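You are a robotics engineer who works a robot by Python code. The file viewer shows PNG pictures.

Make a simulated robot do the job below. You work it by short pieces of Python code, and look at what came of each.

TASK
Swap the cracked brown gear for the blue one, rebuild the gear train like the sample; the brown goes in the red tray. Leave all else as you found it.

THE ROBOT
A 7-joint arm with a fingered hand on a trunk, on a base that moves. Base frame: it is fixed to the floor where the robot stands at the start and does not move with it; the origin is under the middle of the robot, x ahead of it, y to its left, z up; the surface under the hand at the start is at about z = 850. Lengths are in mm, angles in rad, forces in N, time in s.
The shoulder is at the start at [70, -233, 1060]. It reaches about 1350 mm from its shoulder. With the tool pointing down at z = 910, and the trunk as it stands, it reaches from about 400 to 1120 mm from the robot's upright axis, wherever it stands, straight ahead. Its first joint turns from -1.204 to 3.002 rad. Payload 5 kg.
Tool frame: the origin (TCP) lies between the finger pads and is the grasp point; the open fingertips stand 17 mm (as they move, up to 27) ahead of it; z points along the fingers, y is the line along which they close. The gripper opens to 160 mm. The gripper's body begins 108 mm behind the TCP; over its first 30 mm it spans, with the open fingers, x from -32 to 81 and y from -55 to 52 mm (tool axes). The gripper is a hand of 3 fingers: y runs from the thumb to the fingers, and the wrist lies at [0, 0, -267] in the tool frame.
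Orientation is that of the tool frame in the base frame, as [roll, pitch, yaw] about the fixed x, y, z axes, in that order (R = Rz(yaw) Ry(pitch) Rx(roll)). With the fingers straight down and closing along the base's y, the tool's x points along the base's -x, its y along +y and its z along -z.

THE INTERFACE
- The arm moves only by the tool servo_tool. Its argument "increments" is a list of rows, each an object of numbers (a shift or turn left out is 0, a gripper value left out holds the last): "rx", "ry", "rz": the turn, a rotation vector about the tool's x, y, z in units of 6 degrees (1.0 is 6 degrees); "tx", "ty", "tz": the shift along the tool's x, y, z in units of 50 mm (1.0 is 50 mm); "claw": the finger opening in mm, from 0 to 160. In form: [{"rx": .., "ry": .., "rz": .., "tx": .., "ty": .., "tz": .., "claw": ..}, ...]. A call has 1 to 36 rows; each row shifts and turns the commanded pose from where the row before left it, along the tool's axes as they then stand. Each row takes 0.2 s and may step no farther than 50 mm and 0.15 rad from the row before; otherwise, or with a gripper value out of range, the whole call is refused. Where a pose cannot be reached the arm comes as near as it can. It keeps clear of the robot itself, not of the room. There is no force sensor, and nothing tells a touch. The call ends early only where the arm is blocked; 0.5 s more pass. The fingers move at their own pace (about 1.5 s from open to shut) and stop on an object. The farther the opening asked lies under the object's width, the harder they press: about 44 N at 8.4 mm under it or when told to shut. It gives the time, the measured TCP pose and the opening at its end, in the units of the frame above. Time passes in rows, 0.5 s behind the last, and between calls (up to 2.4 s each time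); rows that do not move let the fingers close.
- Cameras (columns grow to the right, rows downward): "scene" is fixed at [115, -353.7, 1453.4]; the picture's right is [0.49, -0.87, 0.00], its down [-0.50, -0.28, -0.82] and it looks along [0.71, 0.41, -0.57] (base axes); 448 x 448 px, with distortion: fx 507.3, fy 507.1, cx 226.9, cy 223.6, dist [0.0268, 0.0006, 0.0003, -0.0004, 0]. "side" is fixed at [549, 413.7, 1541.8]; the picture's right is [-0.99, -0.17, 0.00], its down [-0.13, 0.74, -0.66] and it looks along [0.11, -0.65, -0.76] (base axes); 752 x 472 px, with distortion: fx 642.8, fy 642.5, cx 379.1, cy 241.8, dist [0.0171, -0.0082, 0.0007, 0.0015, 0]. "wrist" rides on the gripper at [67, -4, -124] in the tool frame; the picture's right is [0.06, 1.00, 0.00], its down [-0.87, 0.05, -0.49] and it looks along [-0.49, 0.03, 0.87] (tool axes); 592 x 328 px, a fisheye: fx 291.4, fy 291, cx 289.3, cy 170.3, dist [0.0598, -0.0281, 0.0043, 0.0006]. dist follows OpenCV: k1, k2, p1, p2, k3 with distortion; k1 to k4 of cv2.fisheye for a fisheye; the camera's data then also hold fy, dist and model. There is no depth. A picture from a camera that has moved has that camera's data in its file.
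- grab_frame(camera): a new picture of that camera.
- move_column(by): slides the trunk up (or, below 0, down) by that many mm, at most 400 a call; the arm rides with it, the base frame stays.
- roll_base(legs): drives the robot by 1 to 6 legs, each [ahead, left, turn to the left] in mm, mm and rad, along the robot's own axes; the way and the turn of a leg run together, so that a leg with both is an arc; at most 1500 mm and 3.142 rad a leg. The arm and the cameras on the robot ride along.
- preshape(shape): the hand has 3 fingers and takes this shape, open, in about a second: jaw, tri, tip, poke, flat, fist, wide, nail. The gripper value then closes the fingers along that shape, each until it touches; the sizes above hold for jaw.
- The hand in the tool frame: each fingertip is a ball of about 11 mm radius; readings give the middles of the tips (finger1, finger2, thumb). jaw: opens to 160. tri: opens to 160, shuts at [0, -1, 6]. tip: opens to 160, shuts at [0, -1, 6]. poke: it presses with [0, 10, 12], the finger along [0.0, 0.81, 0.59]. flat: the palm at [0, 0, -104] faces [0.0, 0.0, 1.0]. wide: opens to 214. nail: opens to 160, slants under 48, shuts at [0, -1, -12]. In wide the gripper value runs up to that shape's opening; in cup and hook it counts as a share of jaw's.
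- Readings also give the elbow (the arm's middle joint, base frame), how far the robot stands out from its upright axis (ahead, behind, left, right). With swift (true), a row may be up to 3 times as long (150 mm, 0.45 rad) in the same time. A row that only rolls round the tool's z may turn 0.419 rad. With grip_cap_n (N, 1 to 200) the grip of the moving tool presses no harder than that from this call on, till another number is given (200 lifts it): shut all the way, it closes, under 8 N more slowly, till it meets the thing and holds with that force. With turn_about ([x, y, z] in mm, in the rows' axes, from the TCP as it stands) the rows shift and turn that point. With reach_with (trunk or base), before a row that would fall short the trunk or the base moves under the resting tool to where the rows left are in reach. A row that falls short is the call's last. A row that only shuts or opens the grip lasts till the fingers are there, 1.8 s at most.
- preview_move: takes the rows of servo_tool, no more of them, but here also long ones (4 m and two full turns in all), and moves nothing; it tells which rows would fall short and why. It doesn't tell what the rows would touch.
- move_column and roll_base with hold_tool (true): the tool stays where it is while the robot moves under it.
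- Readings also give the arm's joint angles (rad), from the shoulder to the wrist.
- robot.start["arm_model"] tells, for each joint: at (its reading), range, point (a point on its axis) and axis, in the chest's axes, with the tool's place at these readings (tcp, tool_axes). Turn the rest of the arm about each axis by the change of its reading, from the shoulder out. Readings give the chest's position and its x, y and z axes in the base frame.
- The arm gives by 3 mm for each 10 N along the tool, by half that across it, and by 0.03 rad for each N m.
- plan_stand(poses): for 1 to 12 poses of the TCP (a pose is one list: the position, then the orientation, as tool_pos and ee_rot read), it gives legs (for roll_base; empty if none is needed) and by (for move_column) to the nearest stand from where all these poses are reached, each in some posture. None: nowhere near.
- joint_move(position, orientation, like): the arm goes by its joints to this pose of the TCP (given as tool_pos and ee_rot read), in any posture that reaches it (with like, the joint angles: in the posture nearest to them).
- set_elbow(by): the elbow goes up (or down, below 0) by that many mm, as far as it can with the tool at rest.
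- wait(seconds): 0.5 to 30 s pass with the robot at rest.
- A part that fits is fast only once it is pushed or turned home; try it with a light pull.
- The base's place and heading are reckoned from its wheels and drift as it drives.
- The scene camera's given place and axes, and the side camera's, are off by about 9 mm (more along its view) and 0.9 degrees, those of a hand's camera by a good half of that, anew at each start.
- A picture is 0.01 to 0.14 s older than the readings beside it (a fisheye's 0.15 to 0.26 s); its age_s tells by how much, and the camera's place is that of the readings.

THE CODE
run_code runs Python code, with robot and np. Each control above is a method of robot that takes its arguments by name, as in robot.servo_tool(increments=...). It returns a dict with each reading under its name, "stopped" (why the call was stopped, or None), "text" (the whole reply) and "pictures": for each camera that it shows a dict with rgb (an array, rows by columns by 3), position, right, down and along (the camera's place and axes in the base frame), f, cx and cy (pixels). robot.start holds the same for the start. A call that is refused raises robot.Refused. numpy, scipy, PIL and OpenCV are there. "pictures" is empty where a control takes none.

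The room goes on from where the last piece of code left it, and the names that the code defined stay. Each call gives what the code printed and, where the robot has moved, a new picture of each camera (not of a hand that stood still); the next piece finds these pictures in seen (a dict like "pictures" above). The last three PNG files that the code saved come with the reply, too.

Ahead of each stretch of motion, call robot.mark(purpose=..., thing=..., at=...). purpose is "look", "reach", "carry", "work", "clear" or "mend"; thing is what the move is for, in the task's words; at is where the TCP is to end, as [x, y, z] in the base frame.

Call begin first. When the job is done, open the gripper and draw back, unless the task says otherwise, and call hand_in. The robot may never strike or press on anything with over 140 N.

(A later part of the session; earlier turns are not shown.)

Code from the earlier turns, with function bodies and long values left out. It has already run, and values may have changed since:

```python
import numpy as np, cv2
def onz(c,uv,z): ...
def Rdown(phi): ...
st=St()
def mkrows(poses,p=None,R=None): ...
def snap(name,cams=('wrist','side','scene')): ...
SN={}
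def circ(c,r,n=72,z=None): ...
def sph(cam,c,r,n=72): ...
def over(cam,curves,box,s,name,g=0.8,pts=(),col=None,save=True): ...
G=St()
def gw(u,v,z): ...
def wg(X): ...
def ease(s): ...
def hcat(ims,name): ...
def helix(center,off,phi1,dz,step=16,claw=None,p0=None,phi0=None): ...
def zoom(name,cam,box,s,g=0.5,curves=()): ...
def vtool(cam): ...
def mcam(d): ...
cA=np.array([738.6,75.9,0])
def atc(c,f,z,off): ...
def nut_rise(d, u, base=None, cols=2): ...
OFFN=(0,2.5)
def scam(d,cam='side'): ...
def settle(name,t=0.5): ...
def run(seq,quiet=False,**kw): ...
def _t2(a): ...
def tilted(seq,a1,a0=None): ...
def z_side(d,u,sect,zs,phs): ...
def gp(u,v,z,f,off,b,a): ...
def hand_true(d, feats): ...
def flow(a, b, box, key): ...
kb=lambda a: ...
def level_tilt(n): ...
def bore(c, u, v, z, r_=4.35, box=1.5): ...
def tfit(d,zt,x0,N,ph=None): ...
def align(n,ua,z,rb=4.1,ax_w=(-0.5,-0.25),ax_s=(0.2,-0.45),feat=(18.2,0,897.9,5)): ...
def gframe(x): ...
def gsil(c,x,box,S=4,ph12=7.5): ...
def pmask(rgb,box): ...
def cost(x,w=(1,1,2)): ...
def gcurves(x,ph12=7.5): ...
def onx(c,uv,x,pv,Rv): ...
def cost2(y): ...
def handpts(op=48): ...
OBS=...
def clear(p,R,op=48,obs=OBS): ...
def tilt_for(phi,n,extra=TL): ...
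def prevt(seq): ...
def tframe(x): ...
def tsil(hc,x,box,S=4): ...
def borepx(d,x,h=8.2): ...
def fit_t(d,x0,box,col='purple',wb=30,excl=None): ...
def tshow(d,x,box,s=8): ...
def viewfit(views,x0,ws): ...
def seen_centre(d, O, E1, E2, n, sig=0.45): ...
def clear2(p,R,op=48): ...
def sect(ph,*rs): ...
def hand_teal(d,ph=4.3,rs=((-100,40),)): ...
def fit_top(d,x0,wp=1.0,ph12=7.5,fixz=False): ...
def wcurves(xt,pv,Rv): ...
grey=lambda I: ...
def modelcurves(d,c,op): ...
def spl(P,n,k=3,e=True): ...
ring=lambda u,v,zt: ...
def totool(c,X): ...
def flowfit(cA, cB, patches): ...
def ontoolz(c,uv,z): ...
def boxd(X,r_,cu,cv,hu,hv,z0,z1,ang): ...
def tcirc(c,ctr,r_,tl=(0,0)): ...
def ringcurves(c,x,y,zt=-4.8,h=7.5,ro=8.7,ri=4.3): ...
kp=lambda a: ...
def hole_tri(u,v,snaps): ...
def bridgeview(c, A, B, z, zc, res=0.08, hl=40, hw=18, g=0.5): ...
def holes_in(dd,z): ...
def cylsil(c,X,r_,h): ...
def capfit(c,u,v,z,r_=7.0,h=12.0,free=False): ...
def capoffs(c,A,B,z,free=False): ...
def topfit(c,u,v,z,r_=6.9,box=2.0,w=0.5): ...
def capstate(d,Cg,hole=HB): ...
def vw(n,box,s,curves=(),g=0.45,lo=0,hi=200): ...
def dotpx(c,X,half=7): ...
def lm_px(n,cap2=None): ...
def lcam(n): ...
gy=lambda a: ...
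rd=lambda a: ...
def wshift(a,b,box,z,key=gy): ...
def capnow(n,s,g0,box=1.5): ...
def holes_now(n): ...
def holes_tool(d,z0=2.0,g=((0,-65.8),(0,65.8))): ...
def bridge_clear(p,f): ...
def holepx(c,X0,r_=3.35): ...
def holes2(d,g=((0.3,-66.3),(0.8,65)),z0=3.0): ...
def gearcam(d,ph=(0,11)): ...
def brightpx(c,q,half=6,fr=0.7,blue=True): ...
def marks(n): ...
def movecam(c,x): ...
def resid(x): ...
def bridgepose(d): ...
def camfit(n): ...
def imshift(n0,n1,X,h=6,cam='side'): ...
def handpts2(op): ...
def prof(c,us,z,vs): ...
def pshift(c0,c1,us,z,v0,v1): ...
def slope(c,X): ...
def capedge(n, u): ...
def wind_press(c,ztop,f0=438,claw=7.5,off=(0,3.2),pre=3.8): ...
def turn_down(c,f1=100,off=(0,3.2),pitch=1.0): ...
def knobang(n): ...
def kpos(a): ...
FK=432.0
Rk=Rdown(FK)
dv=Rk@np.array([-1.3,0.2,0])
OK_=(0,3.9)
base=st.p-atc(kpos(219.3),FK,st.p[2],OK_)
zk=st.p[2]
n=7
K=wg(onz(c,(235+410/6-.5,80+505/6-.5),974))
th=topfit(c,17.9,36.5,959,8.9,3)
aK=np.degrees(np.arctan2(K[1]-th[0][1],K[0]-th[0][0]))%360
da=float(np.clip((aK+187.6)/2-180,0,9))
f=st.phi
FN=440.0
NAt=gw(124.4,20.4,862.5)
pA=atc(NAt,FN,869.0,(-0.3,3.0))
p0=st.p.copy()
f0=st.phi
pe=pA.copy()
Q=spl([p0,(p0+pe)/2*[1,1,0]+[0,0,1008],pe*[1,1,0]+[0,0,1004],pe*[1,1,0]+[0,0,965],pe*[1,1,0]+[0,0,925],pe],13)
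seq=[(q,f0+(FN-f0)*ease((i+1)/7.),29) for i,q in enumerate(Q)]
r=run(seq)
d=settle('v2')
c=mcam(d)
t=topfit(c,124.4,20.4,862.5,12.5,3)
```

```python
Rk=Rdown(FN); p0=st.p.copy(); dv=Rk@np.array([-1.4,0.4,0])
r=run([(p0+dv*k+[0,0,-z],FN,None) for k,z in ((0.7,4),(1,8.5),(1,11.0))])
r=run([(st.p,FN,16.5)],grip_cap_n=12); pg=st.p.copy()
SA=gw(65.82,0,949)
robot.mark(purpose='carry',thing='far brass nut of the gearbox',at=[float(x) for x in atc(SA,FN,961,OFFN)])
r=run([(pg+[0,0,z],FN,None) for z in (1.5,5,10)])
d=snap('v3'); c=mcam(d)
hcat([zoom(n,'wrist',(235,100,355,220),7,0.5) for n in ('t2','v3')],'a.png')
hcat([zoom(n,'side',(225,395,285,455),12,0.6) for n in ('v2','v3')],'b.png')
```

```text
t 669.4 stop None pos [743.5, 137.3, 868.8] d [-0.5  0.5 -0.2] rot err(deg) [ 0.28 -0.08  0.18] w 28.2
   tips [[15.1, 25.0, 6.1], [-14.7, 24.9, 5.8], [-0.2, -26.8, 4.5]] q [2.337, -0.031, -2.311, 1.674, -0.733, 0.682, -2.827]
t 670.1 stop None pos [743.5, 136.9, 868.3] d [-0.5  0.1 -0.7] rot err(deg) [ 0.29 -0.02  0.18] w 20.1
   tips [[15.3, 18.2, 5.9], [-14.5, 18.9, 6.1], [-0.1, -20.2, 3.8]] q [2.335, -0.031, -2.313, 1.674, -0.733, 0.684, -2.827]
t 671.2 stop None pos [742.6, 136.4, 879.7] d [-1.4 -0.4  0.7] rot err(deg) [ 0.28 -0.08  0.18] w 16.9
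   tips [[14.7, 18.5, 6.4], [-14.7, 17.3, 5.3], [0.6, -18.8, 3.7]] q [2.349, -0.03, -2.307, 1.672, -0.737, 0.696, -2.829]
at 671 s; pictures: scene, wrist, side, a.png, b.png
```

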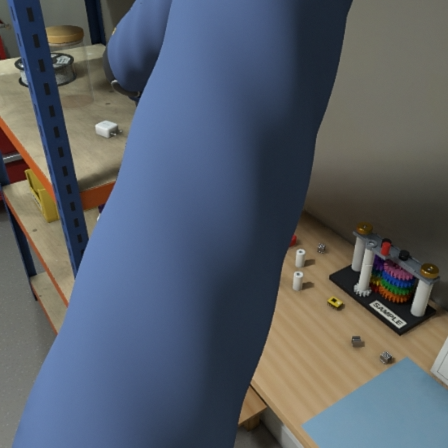

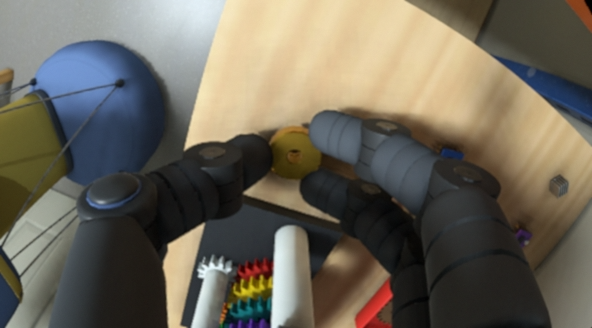

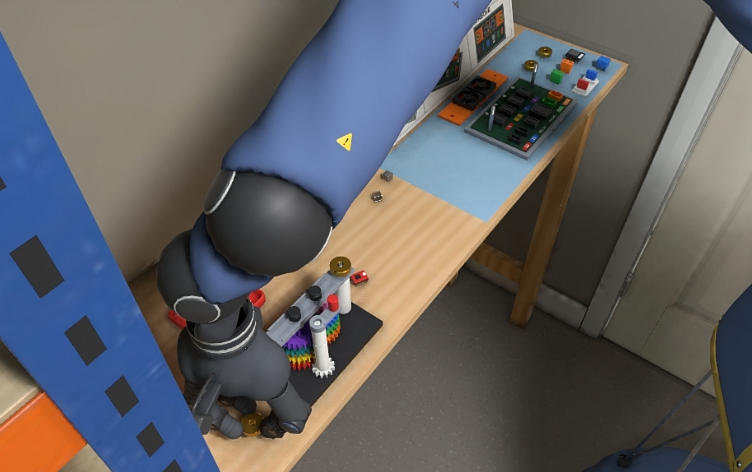

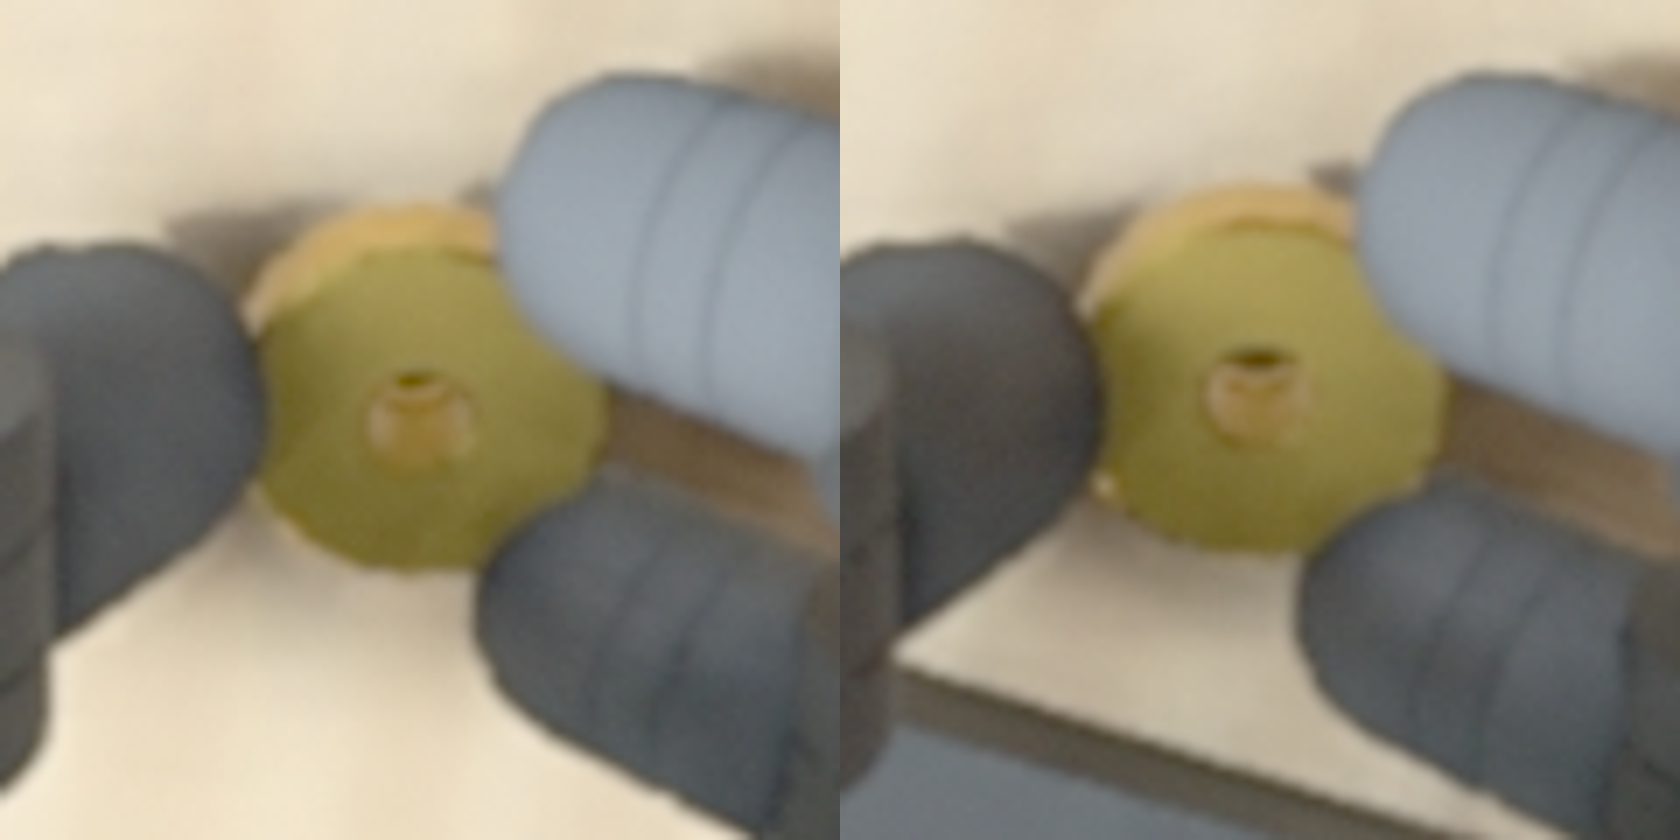

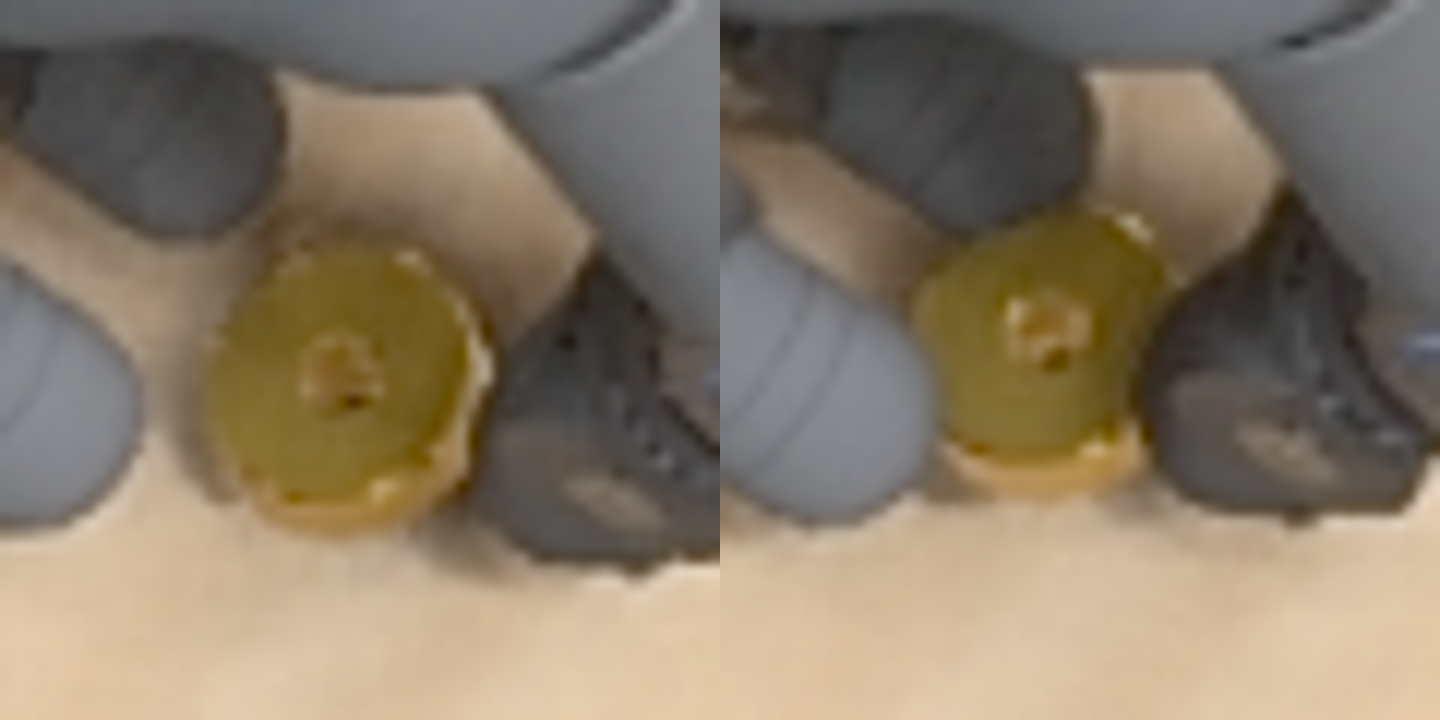

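```python
nt=ontoolz(c,(294.2,156.4),9.0); print('nut in tool',nt)
p0=st.p.copy(); pe=atc(SA,FN,973,nt[:2])
Q=spl([p0,p0+[0,0,50],p0*[1,1,0]+[0,0,975],p0*[1,1,0]+[0,0,990]+(pe-p0)*[.15,.15,0],pe*[1,1,0]+[0,0,991],pe],14)
r=run([(q,FN,None) for q in Q])
d=settle('v4',0.8); c=mcam(d); print(vtool(c)[0]-st.p,nut_rise(d,65.82))
tc=topfit(c,18.2,0,947,6.9,3); tn=topfit(c,65.82,0,964,12.5,3); print('cap',tc,'nut',tn)
over(c,[circ(gw(65.82,0,964),12.7),circ(gw(65.82,0,949),3),np.array([gw(30,-12,935.3),gw(78.3,-12,935.3),gw(78.3,12,935.3),gw(30,12,935.3)]),circ(gw(18.2,0,947),6.9)],(200,80,400,280),7,'a.png',0.6)
hcat([over(scam(SN[n]),[circ(gw(65.82,0,z),12.7),np.array([gw(65.82,0,930),gw(65.82,0,975)])],(240,310,290,365),16,'b.png',0.6,save=False) for n,z in (('s0',949),('v4',964))],'b.png')
```

```text
nut in tool [0.1  2.94 9.  ]
t 674.5 stop None pos [735.6, 76.6, 971.9] d [ 0.   0.3 -1.1] rot err(deg) [ 0.28 -0.08  0.18] w 17.7
   tips [[14.7, 18.5, 6.4], [-14.9, 16.7, 5.7], [-0.3, -20.1, 3.9]] q [2.489, 0.058, -2.332, 1.717, -0.756, 0.808, -2.897]
t 675.3 stop None pos [735.7, 76.7, 971.9] d [ 0.1  0.4 -1.1] rot err(deg) [ 0.28 -0.08  0.18] w 17.1
   tips [[14.6, 19.3, 5.8], [-16.0, 17.9, 6.9], [-0.4, -19.5, 4.9]] q [2.489, 0.058, -2.332, 1.716, -0.756, 0.808, -2.897]
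[-1.01  1.15  0.59] 952.7000000000052
cap (array([15.83,  0.78]), 5.95) nut (array([66.78,  2.06]), 4.71)
at 675 s; pictures: scene, wrist, side, a.png, b.png
```

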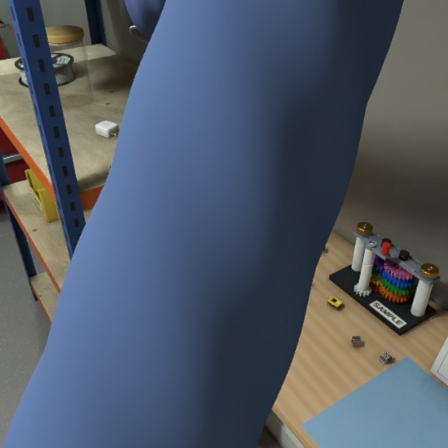

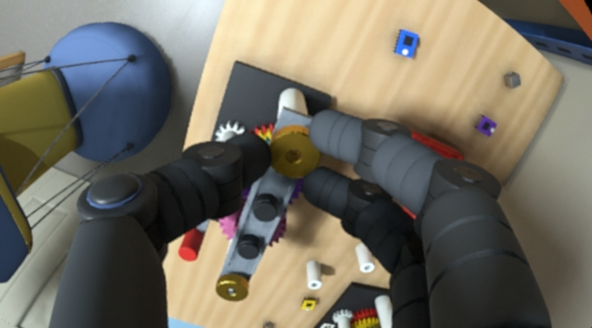

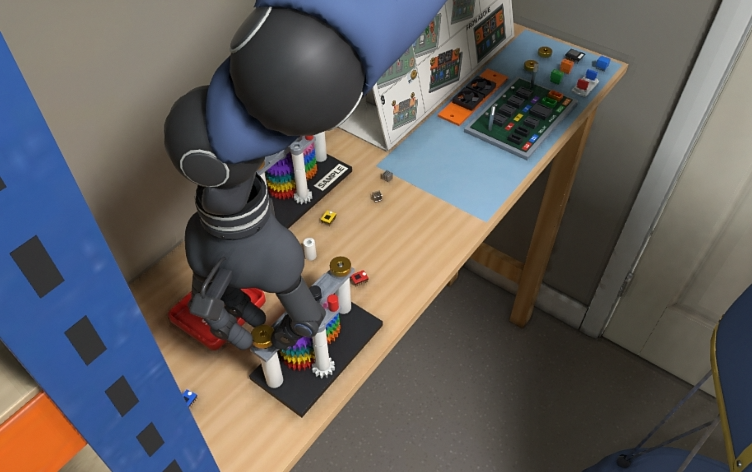

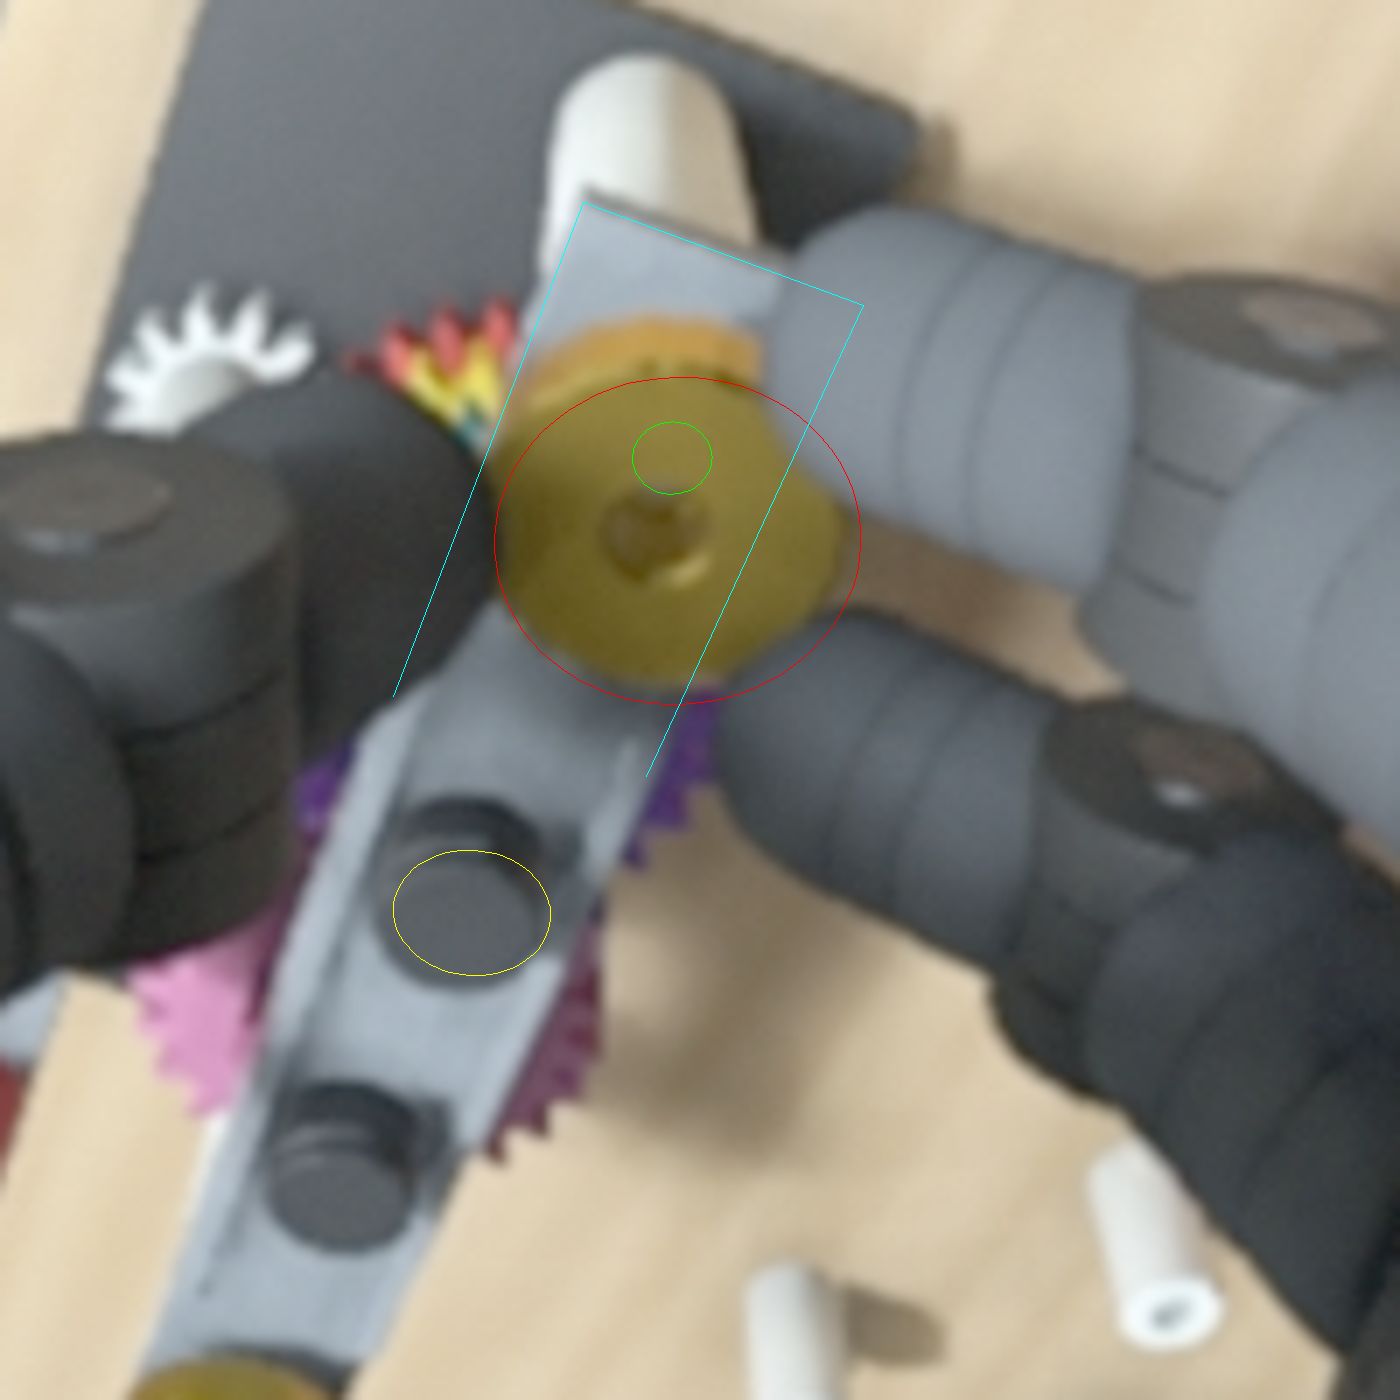

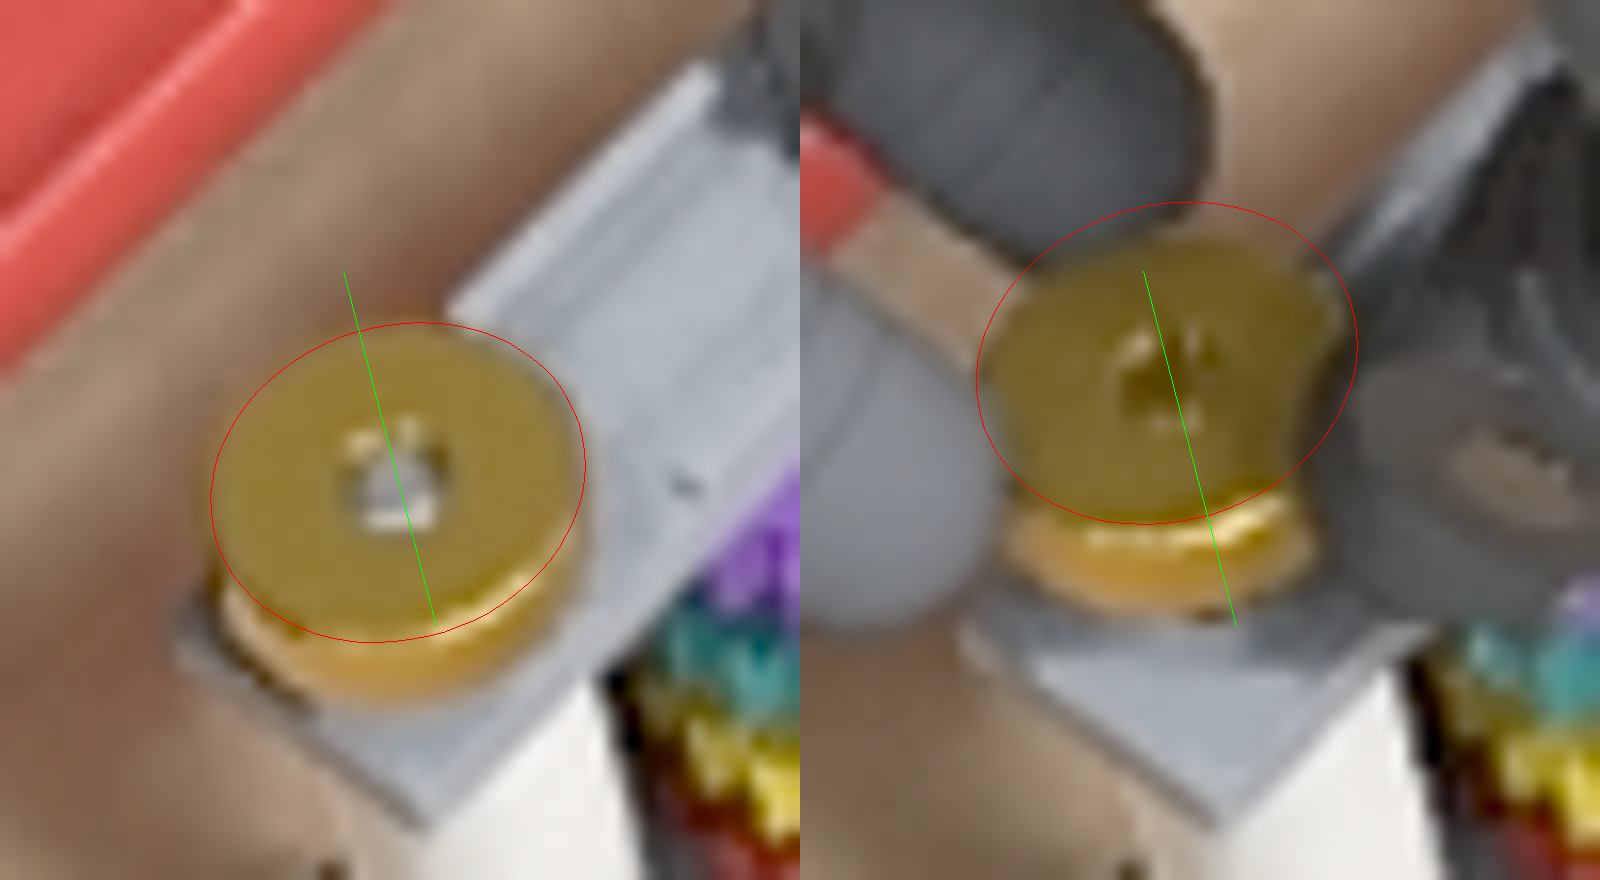

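```python
p0=st.p.copy(); dv=-1.0*G.u-1.4*G.v
r=run([(p0+dv*k+[0,0,-z],FN,None) for k,z in ((0.8,0.3),(1,1.0),(1,2.5),(1,4.2),(1,6.0))])
d=settle('v5'); c=mcam(d); print(vtool(c)[0]-st.p,nut_rise(d,65.82))
hcat([zoom(n,'wrist',(255,120,335,200),8,0.5) for n in ('v4','v5')]+[over(scam(d),[circ(gw(65.82,0,958.3),12.7),np.array([gw(65.82,0,930),gw(65.82,0,975)])],(244,317,284,357),16,'b.png',0.6,save=False)],'a.png')
```

```text
t 676.8 stop None pos [735.0, 75.0, 966.3] d [-1.4  0.2 -0.7] rot err(deg) [ 0.28 -0.08  0.18] w 16.1
   tips [[14.6, 19.3, 5.8], [-15.5, 19.6, 5.6], [-0.4, -19.5, 4.9]] q [2.482, 0.059, -2.334, 1.721, -0.752, 0.799, -2.896]
t 677.3 stop None pos [735.1, 75.0, 966.4] d [-1.3  0.2 -0.6] rot err(deg) [ 0.28 -0.08  0.18] w 16.2
   tips [[14.6, 19.3, 5.8], [-15.5, 19.6, 5.6], [-0.4, -19.5, 4.9]] q [2.482, 0.059, -2.334, 1.721, -0.752, 0.798, -2.896]
[-1.46  1.32 -0.14] 945.1000000000034
at 677 s; pictures: scene, wrist, side, a.png
```

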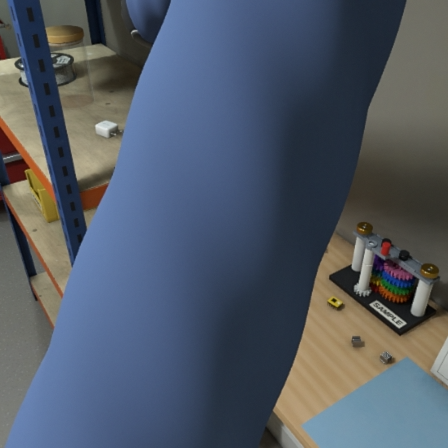

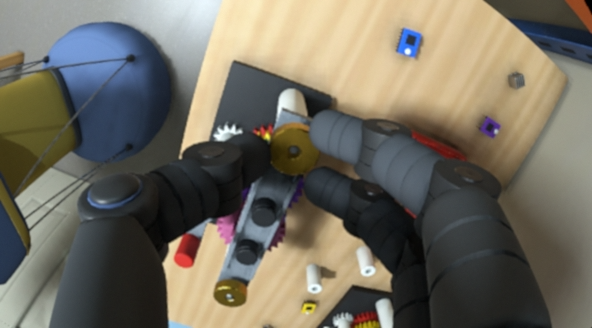

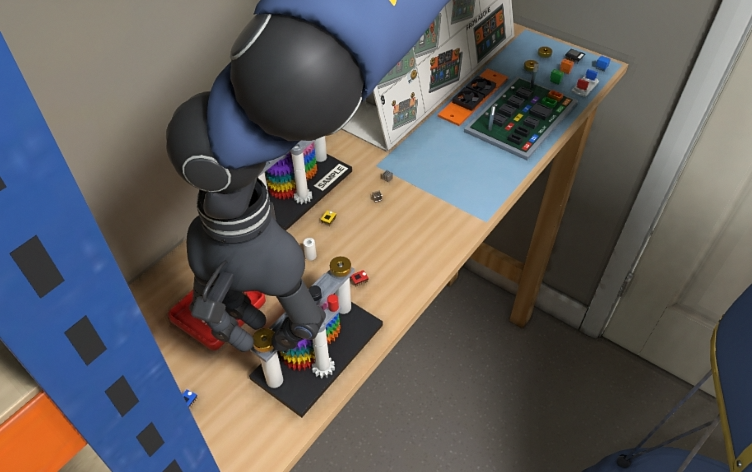

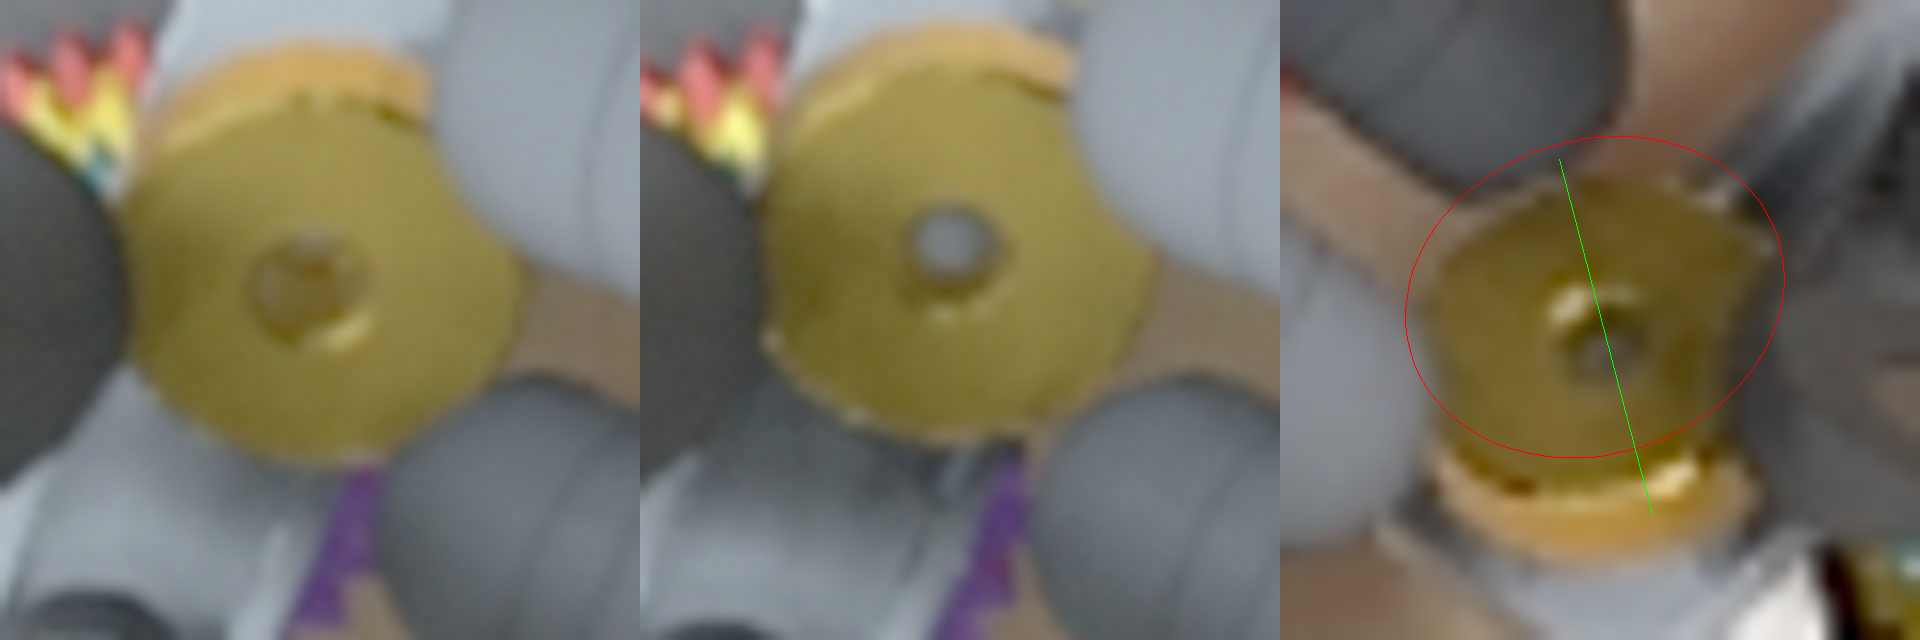

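```python
q=ontoolz(c,(293.3,151.4),13.6); cAn=st.p+Rdown(FN)@np.array([q[0],q[1],0]); print(q,wg(cAn),wg(cA))
cAu=(cAn+gw(65.82,0,0))/2; cAu[2]=0
robot.mark(purpose='work',thing='far brass nut of the gearbox (screw it down)',at=[float(cAu[0]),float(cAu[1]),964])
r=run([(atc(cAu,FN,z,(0,3.2)),FN,7.5) for z in (968,968,966,964.4)],grip_cap_n=200)
d=snap('v6'); print(nut_rise(d,65.82))
hcat([zoom(n,'wrist',(245,105,345,205),6,0.5) for n in ('t8','v6')]+[zoom('v6','side',(243,315,287,360),13,0.6)],'a.png')
# clearance of the jaw-shape fingers to the crank during a whole turn at this stud
def jawpts(op=7.5):
    S=[]
    for x,sg in ((0,-1),(15,1),(-15,1)):
        ch=[((x,sg*(11.5+op/2),5.5),11),((x,sg*36,-12),13),((x,sg*62,-48),16),((x,sg*42,-102),15)]
        for (a,ra),(b,rb) in zip(ch[:-1],ch[1:]):
            for t in np.linspace(0,1,8): S.append(np.r_[np.array(a)*(1-t)+np.array(b)*t,ra*(1-t)+rb*t])
    return np.array(S)
J=jawpts(); pv,Rv=vtool(mcam(d))
over(scam(d),[sph(scam(d),pv+Rv@j[:3],j[3]) for j in J[[0,7,15,8+24-8,24,31,39]]],(180,250,340,400),7,'b.png',0.6)
m={}
for f in range(98,441,6):
    X=wg(atc(cAu,f,962,(0,3.2))+J[:,:3]@Rdown(f).T)
    for k,(u,v,ro,zt) in dict(crank=OBS['crank'],knob=(-8,36.7,6,974),cap=(18.2,0,7,947)).items():
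        dh=np.hypot(X[:,0]-u,X[:,1]-v)-ro; dz=X[:,2]-zt; m[k]=min(m.get(k,99),(np.where((dh>0)&(dz>0),np.hypot(dh,dz),np.maximum(dh,dz))-J[:,3]).min())
print(m)
```

```text
[ 0.52  2.55 13.6 ] [ 65.09  -0.89 967.  ] [65.83 -0.07  0.  ]
t 678.4 stop None pos [735.5, 75.4, 966.7] d [-0.1 -0.6  2.3] rot err(deg) [ 0.26 -0.2   0.12] w 11.5
   tips [[15.0, 15.7, 5.4], [-15.9, 16.3, 5.2], [0.2, -14.6, 4.7]] q [2.482, 0.058, -2.332, 1.721, -0.754, 0.798, -2.892]
945.0000000000034
{'crank': np.float64(6.451992992063321), 'knob': np.float64(15.637915256930775), 'cap': np.float64(9.494739375980831)}
at 678 s; pictures: scene, wrist, side, a.png, b.png
```

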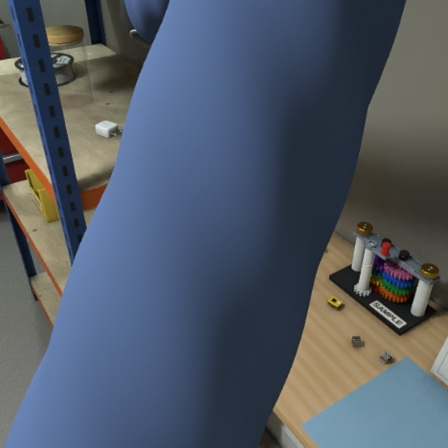

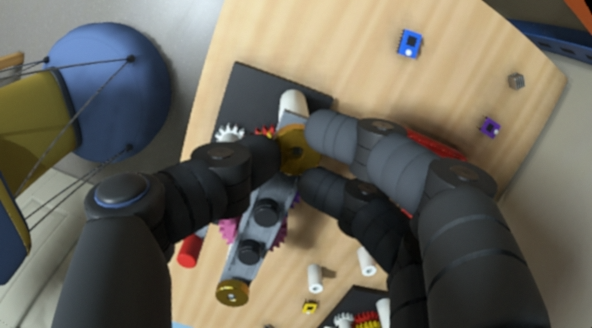

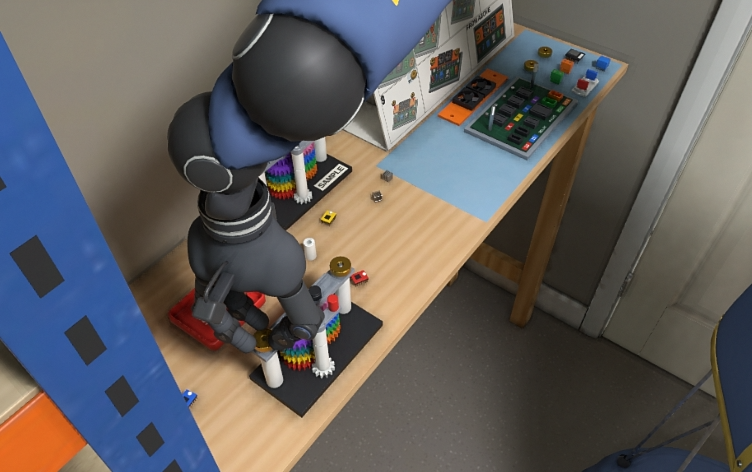

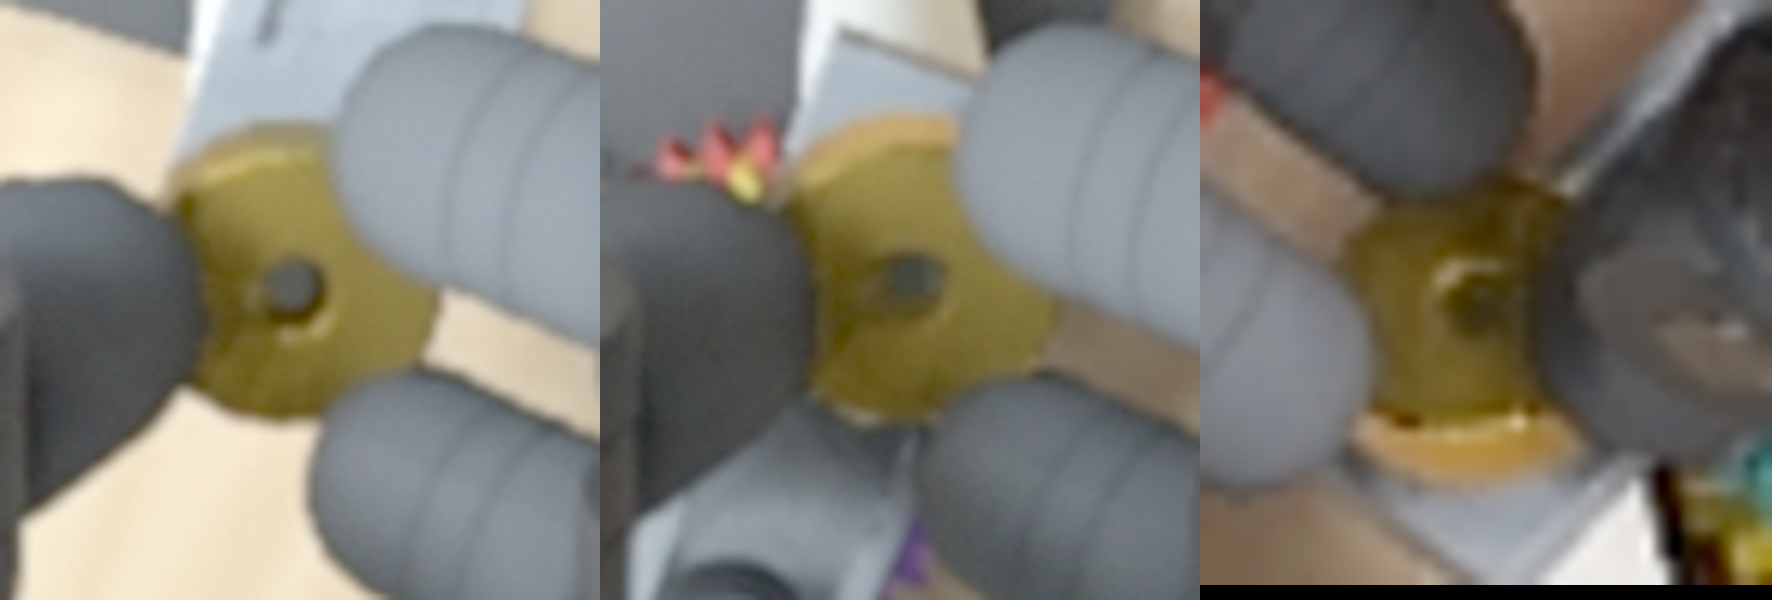

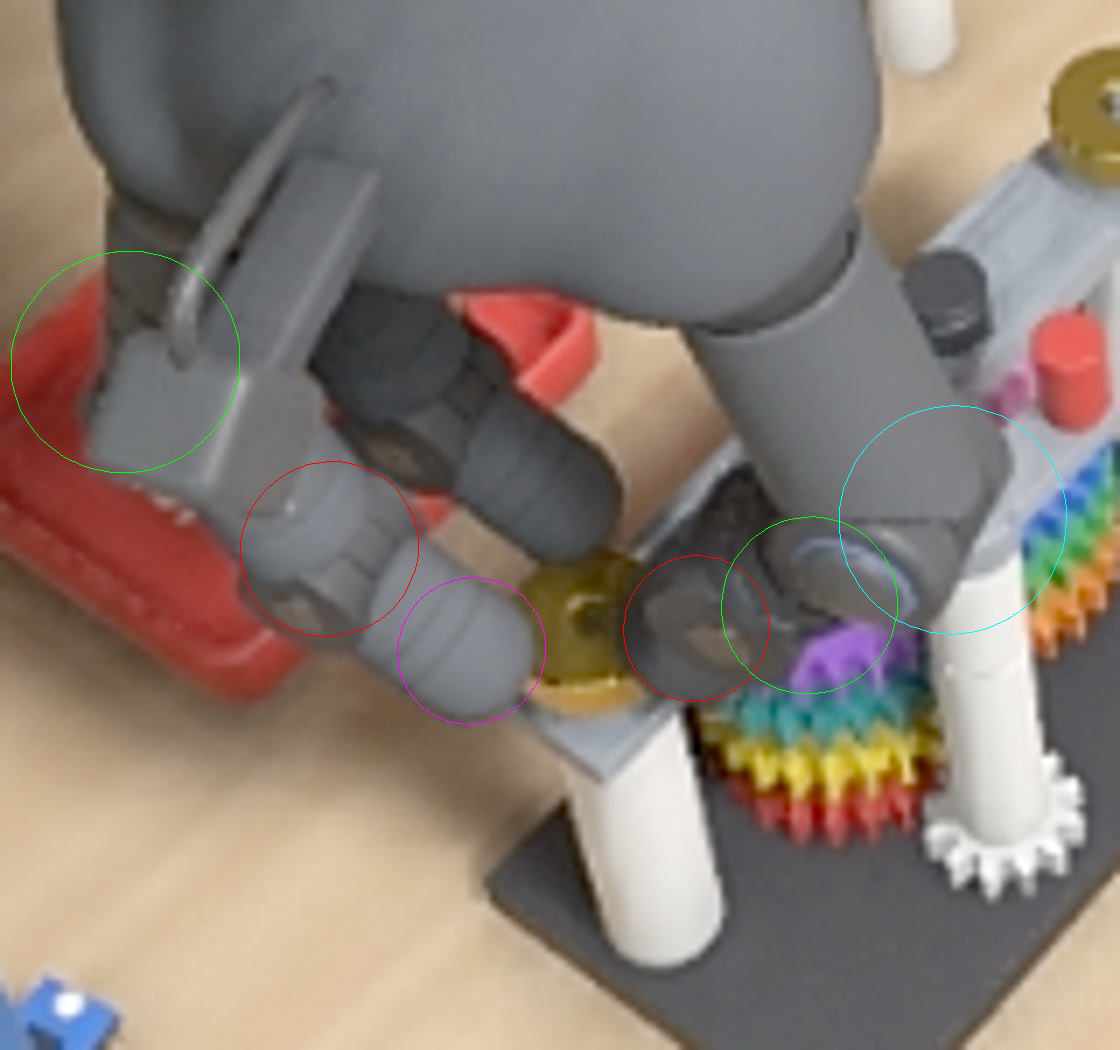

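```python
r=run(helix(cAu,(0,3.2),98,-1.5,step=11.9),swift=True)
d=snap('v7'); print(nut_rise(d,65.82))
hcat([zoom(n,'wrist',(245,105,345,205),6,0.5) for n in ('v6','v7')]+[zoom('v7','side',(243,315,287,360),13,0.6)],'a.png')
```

```text
t 685.9 stop None pos [734.0, 74.7, 965.4] d [-1.6 -0.3  2.5] rot err(deg) [ 0.3  -0.11  0.17] w 11.7
   tips [[15.1, 14.8, 5.1], [-14.9, 14.9, 5.8], [0.2, -14.6, 4.7]] q [2.22, 0.197, -1.936, 1.658, -1.288, 0.607, 2.864]
944.2000000000032
at 686 s; pictures: scene, wrist, side, a.png
```

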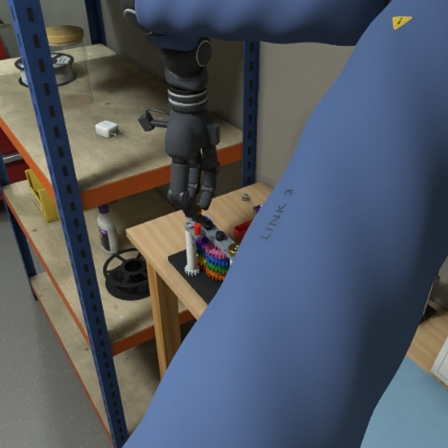

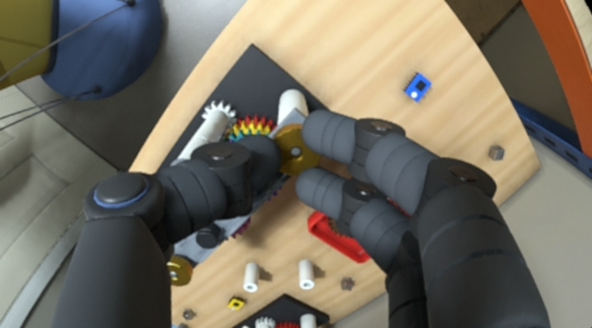

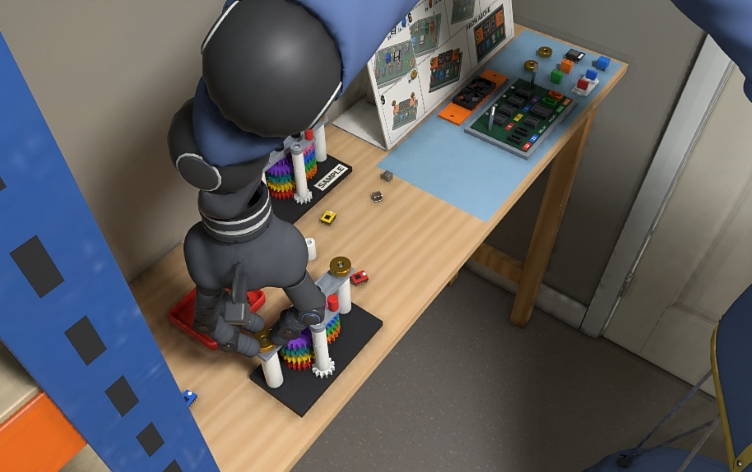

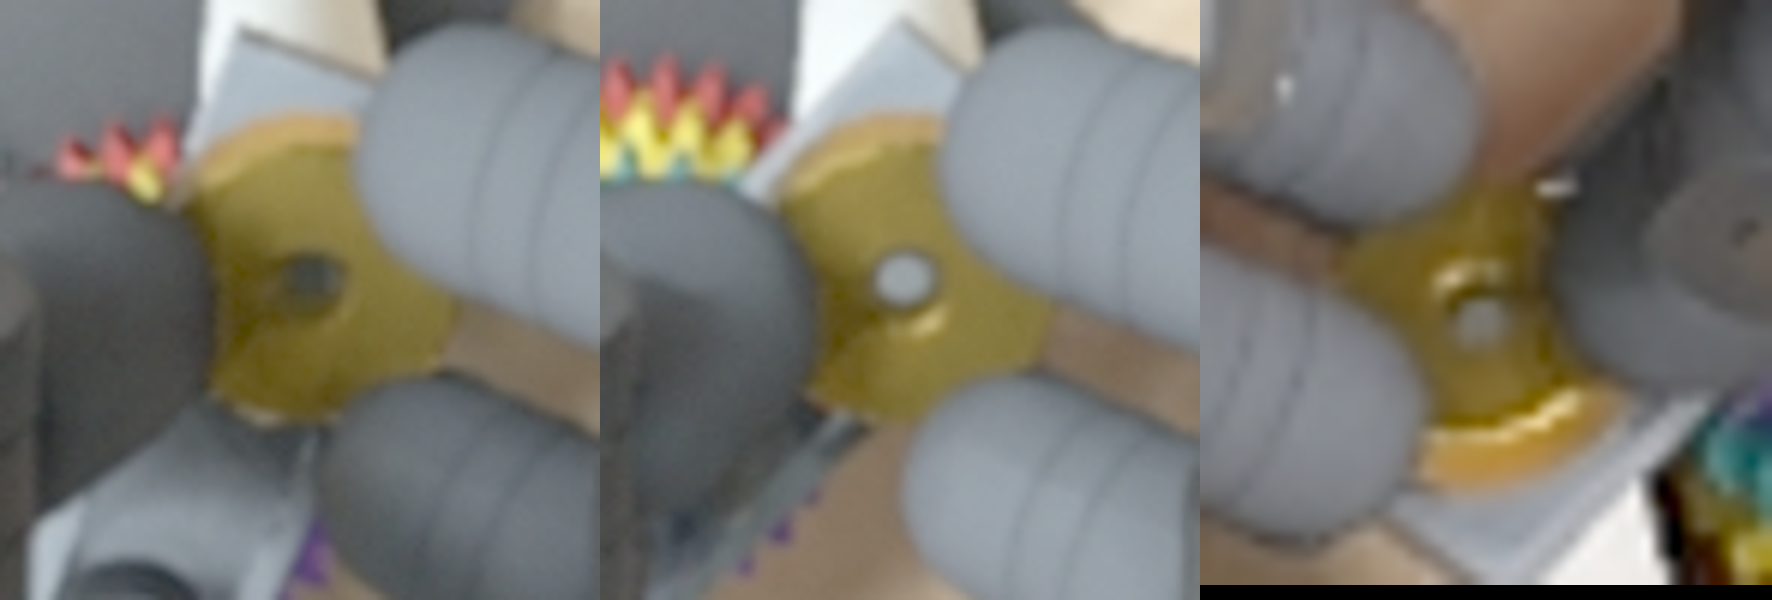

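```python
ZMIN=962.3; e=944.2; nm=[]
for k in range(2):
    r=wind_press(cAu,e+7.9,f0=440,pre=3.6)
    z=r['tool_pos'][2]
    if r['stopped'] or not e+21.0<z<e+29: print('odd press',z); d=snap('w%da'%k); nm.append(d['name']); break
    r=turn_down(cAu,98)
    d=snap('w%d'%k); nm.append(d['name']); e1=nut_rise(d,65.82); print('edge',round(e1,1))
    if r['stopped'] or not 0.5<e-e1<1.4: break
    e=e1
hcat([zoom(n,'wrist',(245,105,345,205),6,0.5) for n in nm]+[zoom(nm[-1],'side',(243,315,287,360),13,0.6)],'a.png')
```

```text
t 691.5 stop None pos [736.6, 74.8, 971.2] d [ 1.  -1.2  7.7] rot err(deg) [ 0.2  -0.53  0.07] w 8.2
   tips [[15.4, 15.4, 6.5], [-15.4, 11.3, 4.3], [-0.4, -14.7, 5.3]] q [2.541, 0.007, -2.431, 1.728, -0.599, 0.833, -2.822]
t 699.1 stop None pos [734.3, 75.3, 970.5] d [-1.3  0.3  7.9] rot err(deg) [ 0.23 -0.81  0.34] w 8.5
   tips [[15.4, 15.4, 6.5], [-15.1, 15.0, 6.0], [-0.2, -16.7, 5.0]] q [2.257, 0.187, -1.976, 1.665, -1.241, 0.628, 2.876]
edge 943.2
t 704.8 stop None pos [736.4, 75.9, 969.8] d [ 0.8 -0.1  7.3] rot err(deg) [ 0.13 -0.58  0.3 ] w 8.6
   tips [[14.7, 14.2, 6.1], [-15.0, 12.3, 4.2], [-0.2, -16.7, 5.0]] q [2.553, -0.009, -2.456, 1.73, -0.555, 0.841, -2.806]
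t 712.4 stop None pos [735.0, 74.8, 965.1] d [-0.6 -0.2  2.8] rot err(deg) [ 0.43 -0.2   0.11] w 6.6
   tips [[14.9, 14.9, 6.1], [-15.4, 14.8, 7.3], [-0.2, -16.7, 5.0]] q [2.238, 0.194, -1.958, 1.665, -1.257, 0.618, 2.875]
edge 942.4
at 712 s; pictures: scene, wrist, side, a.png
```

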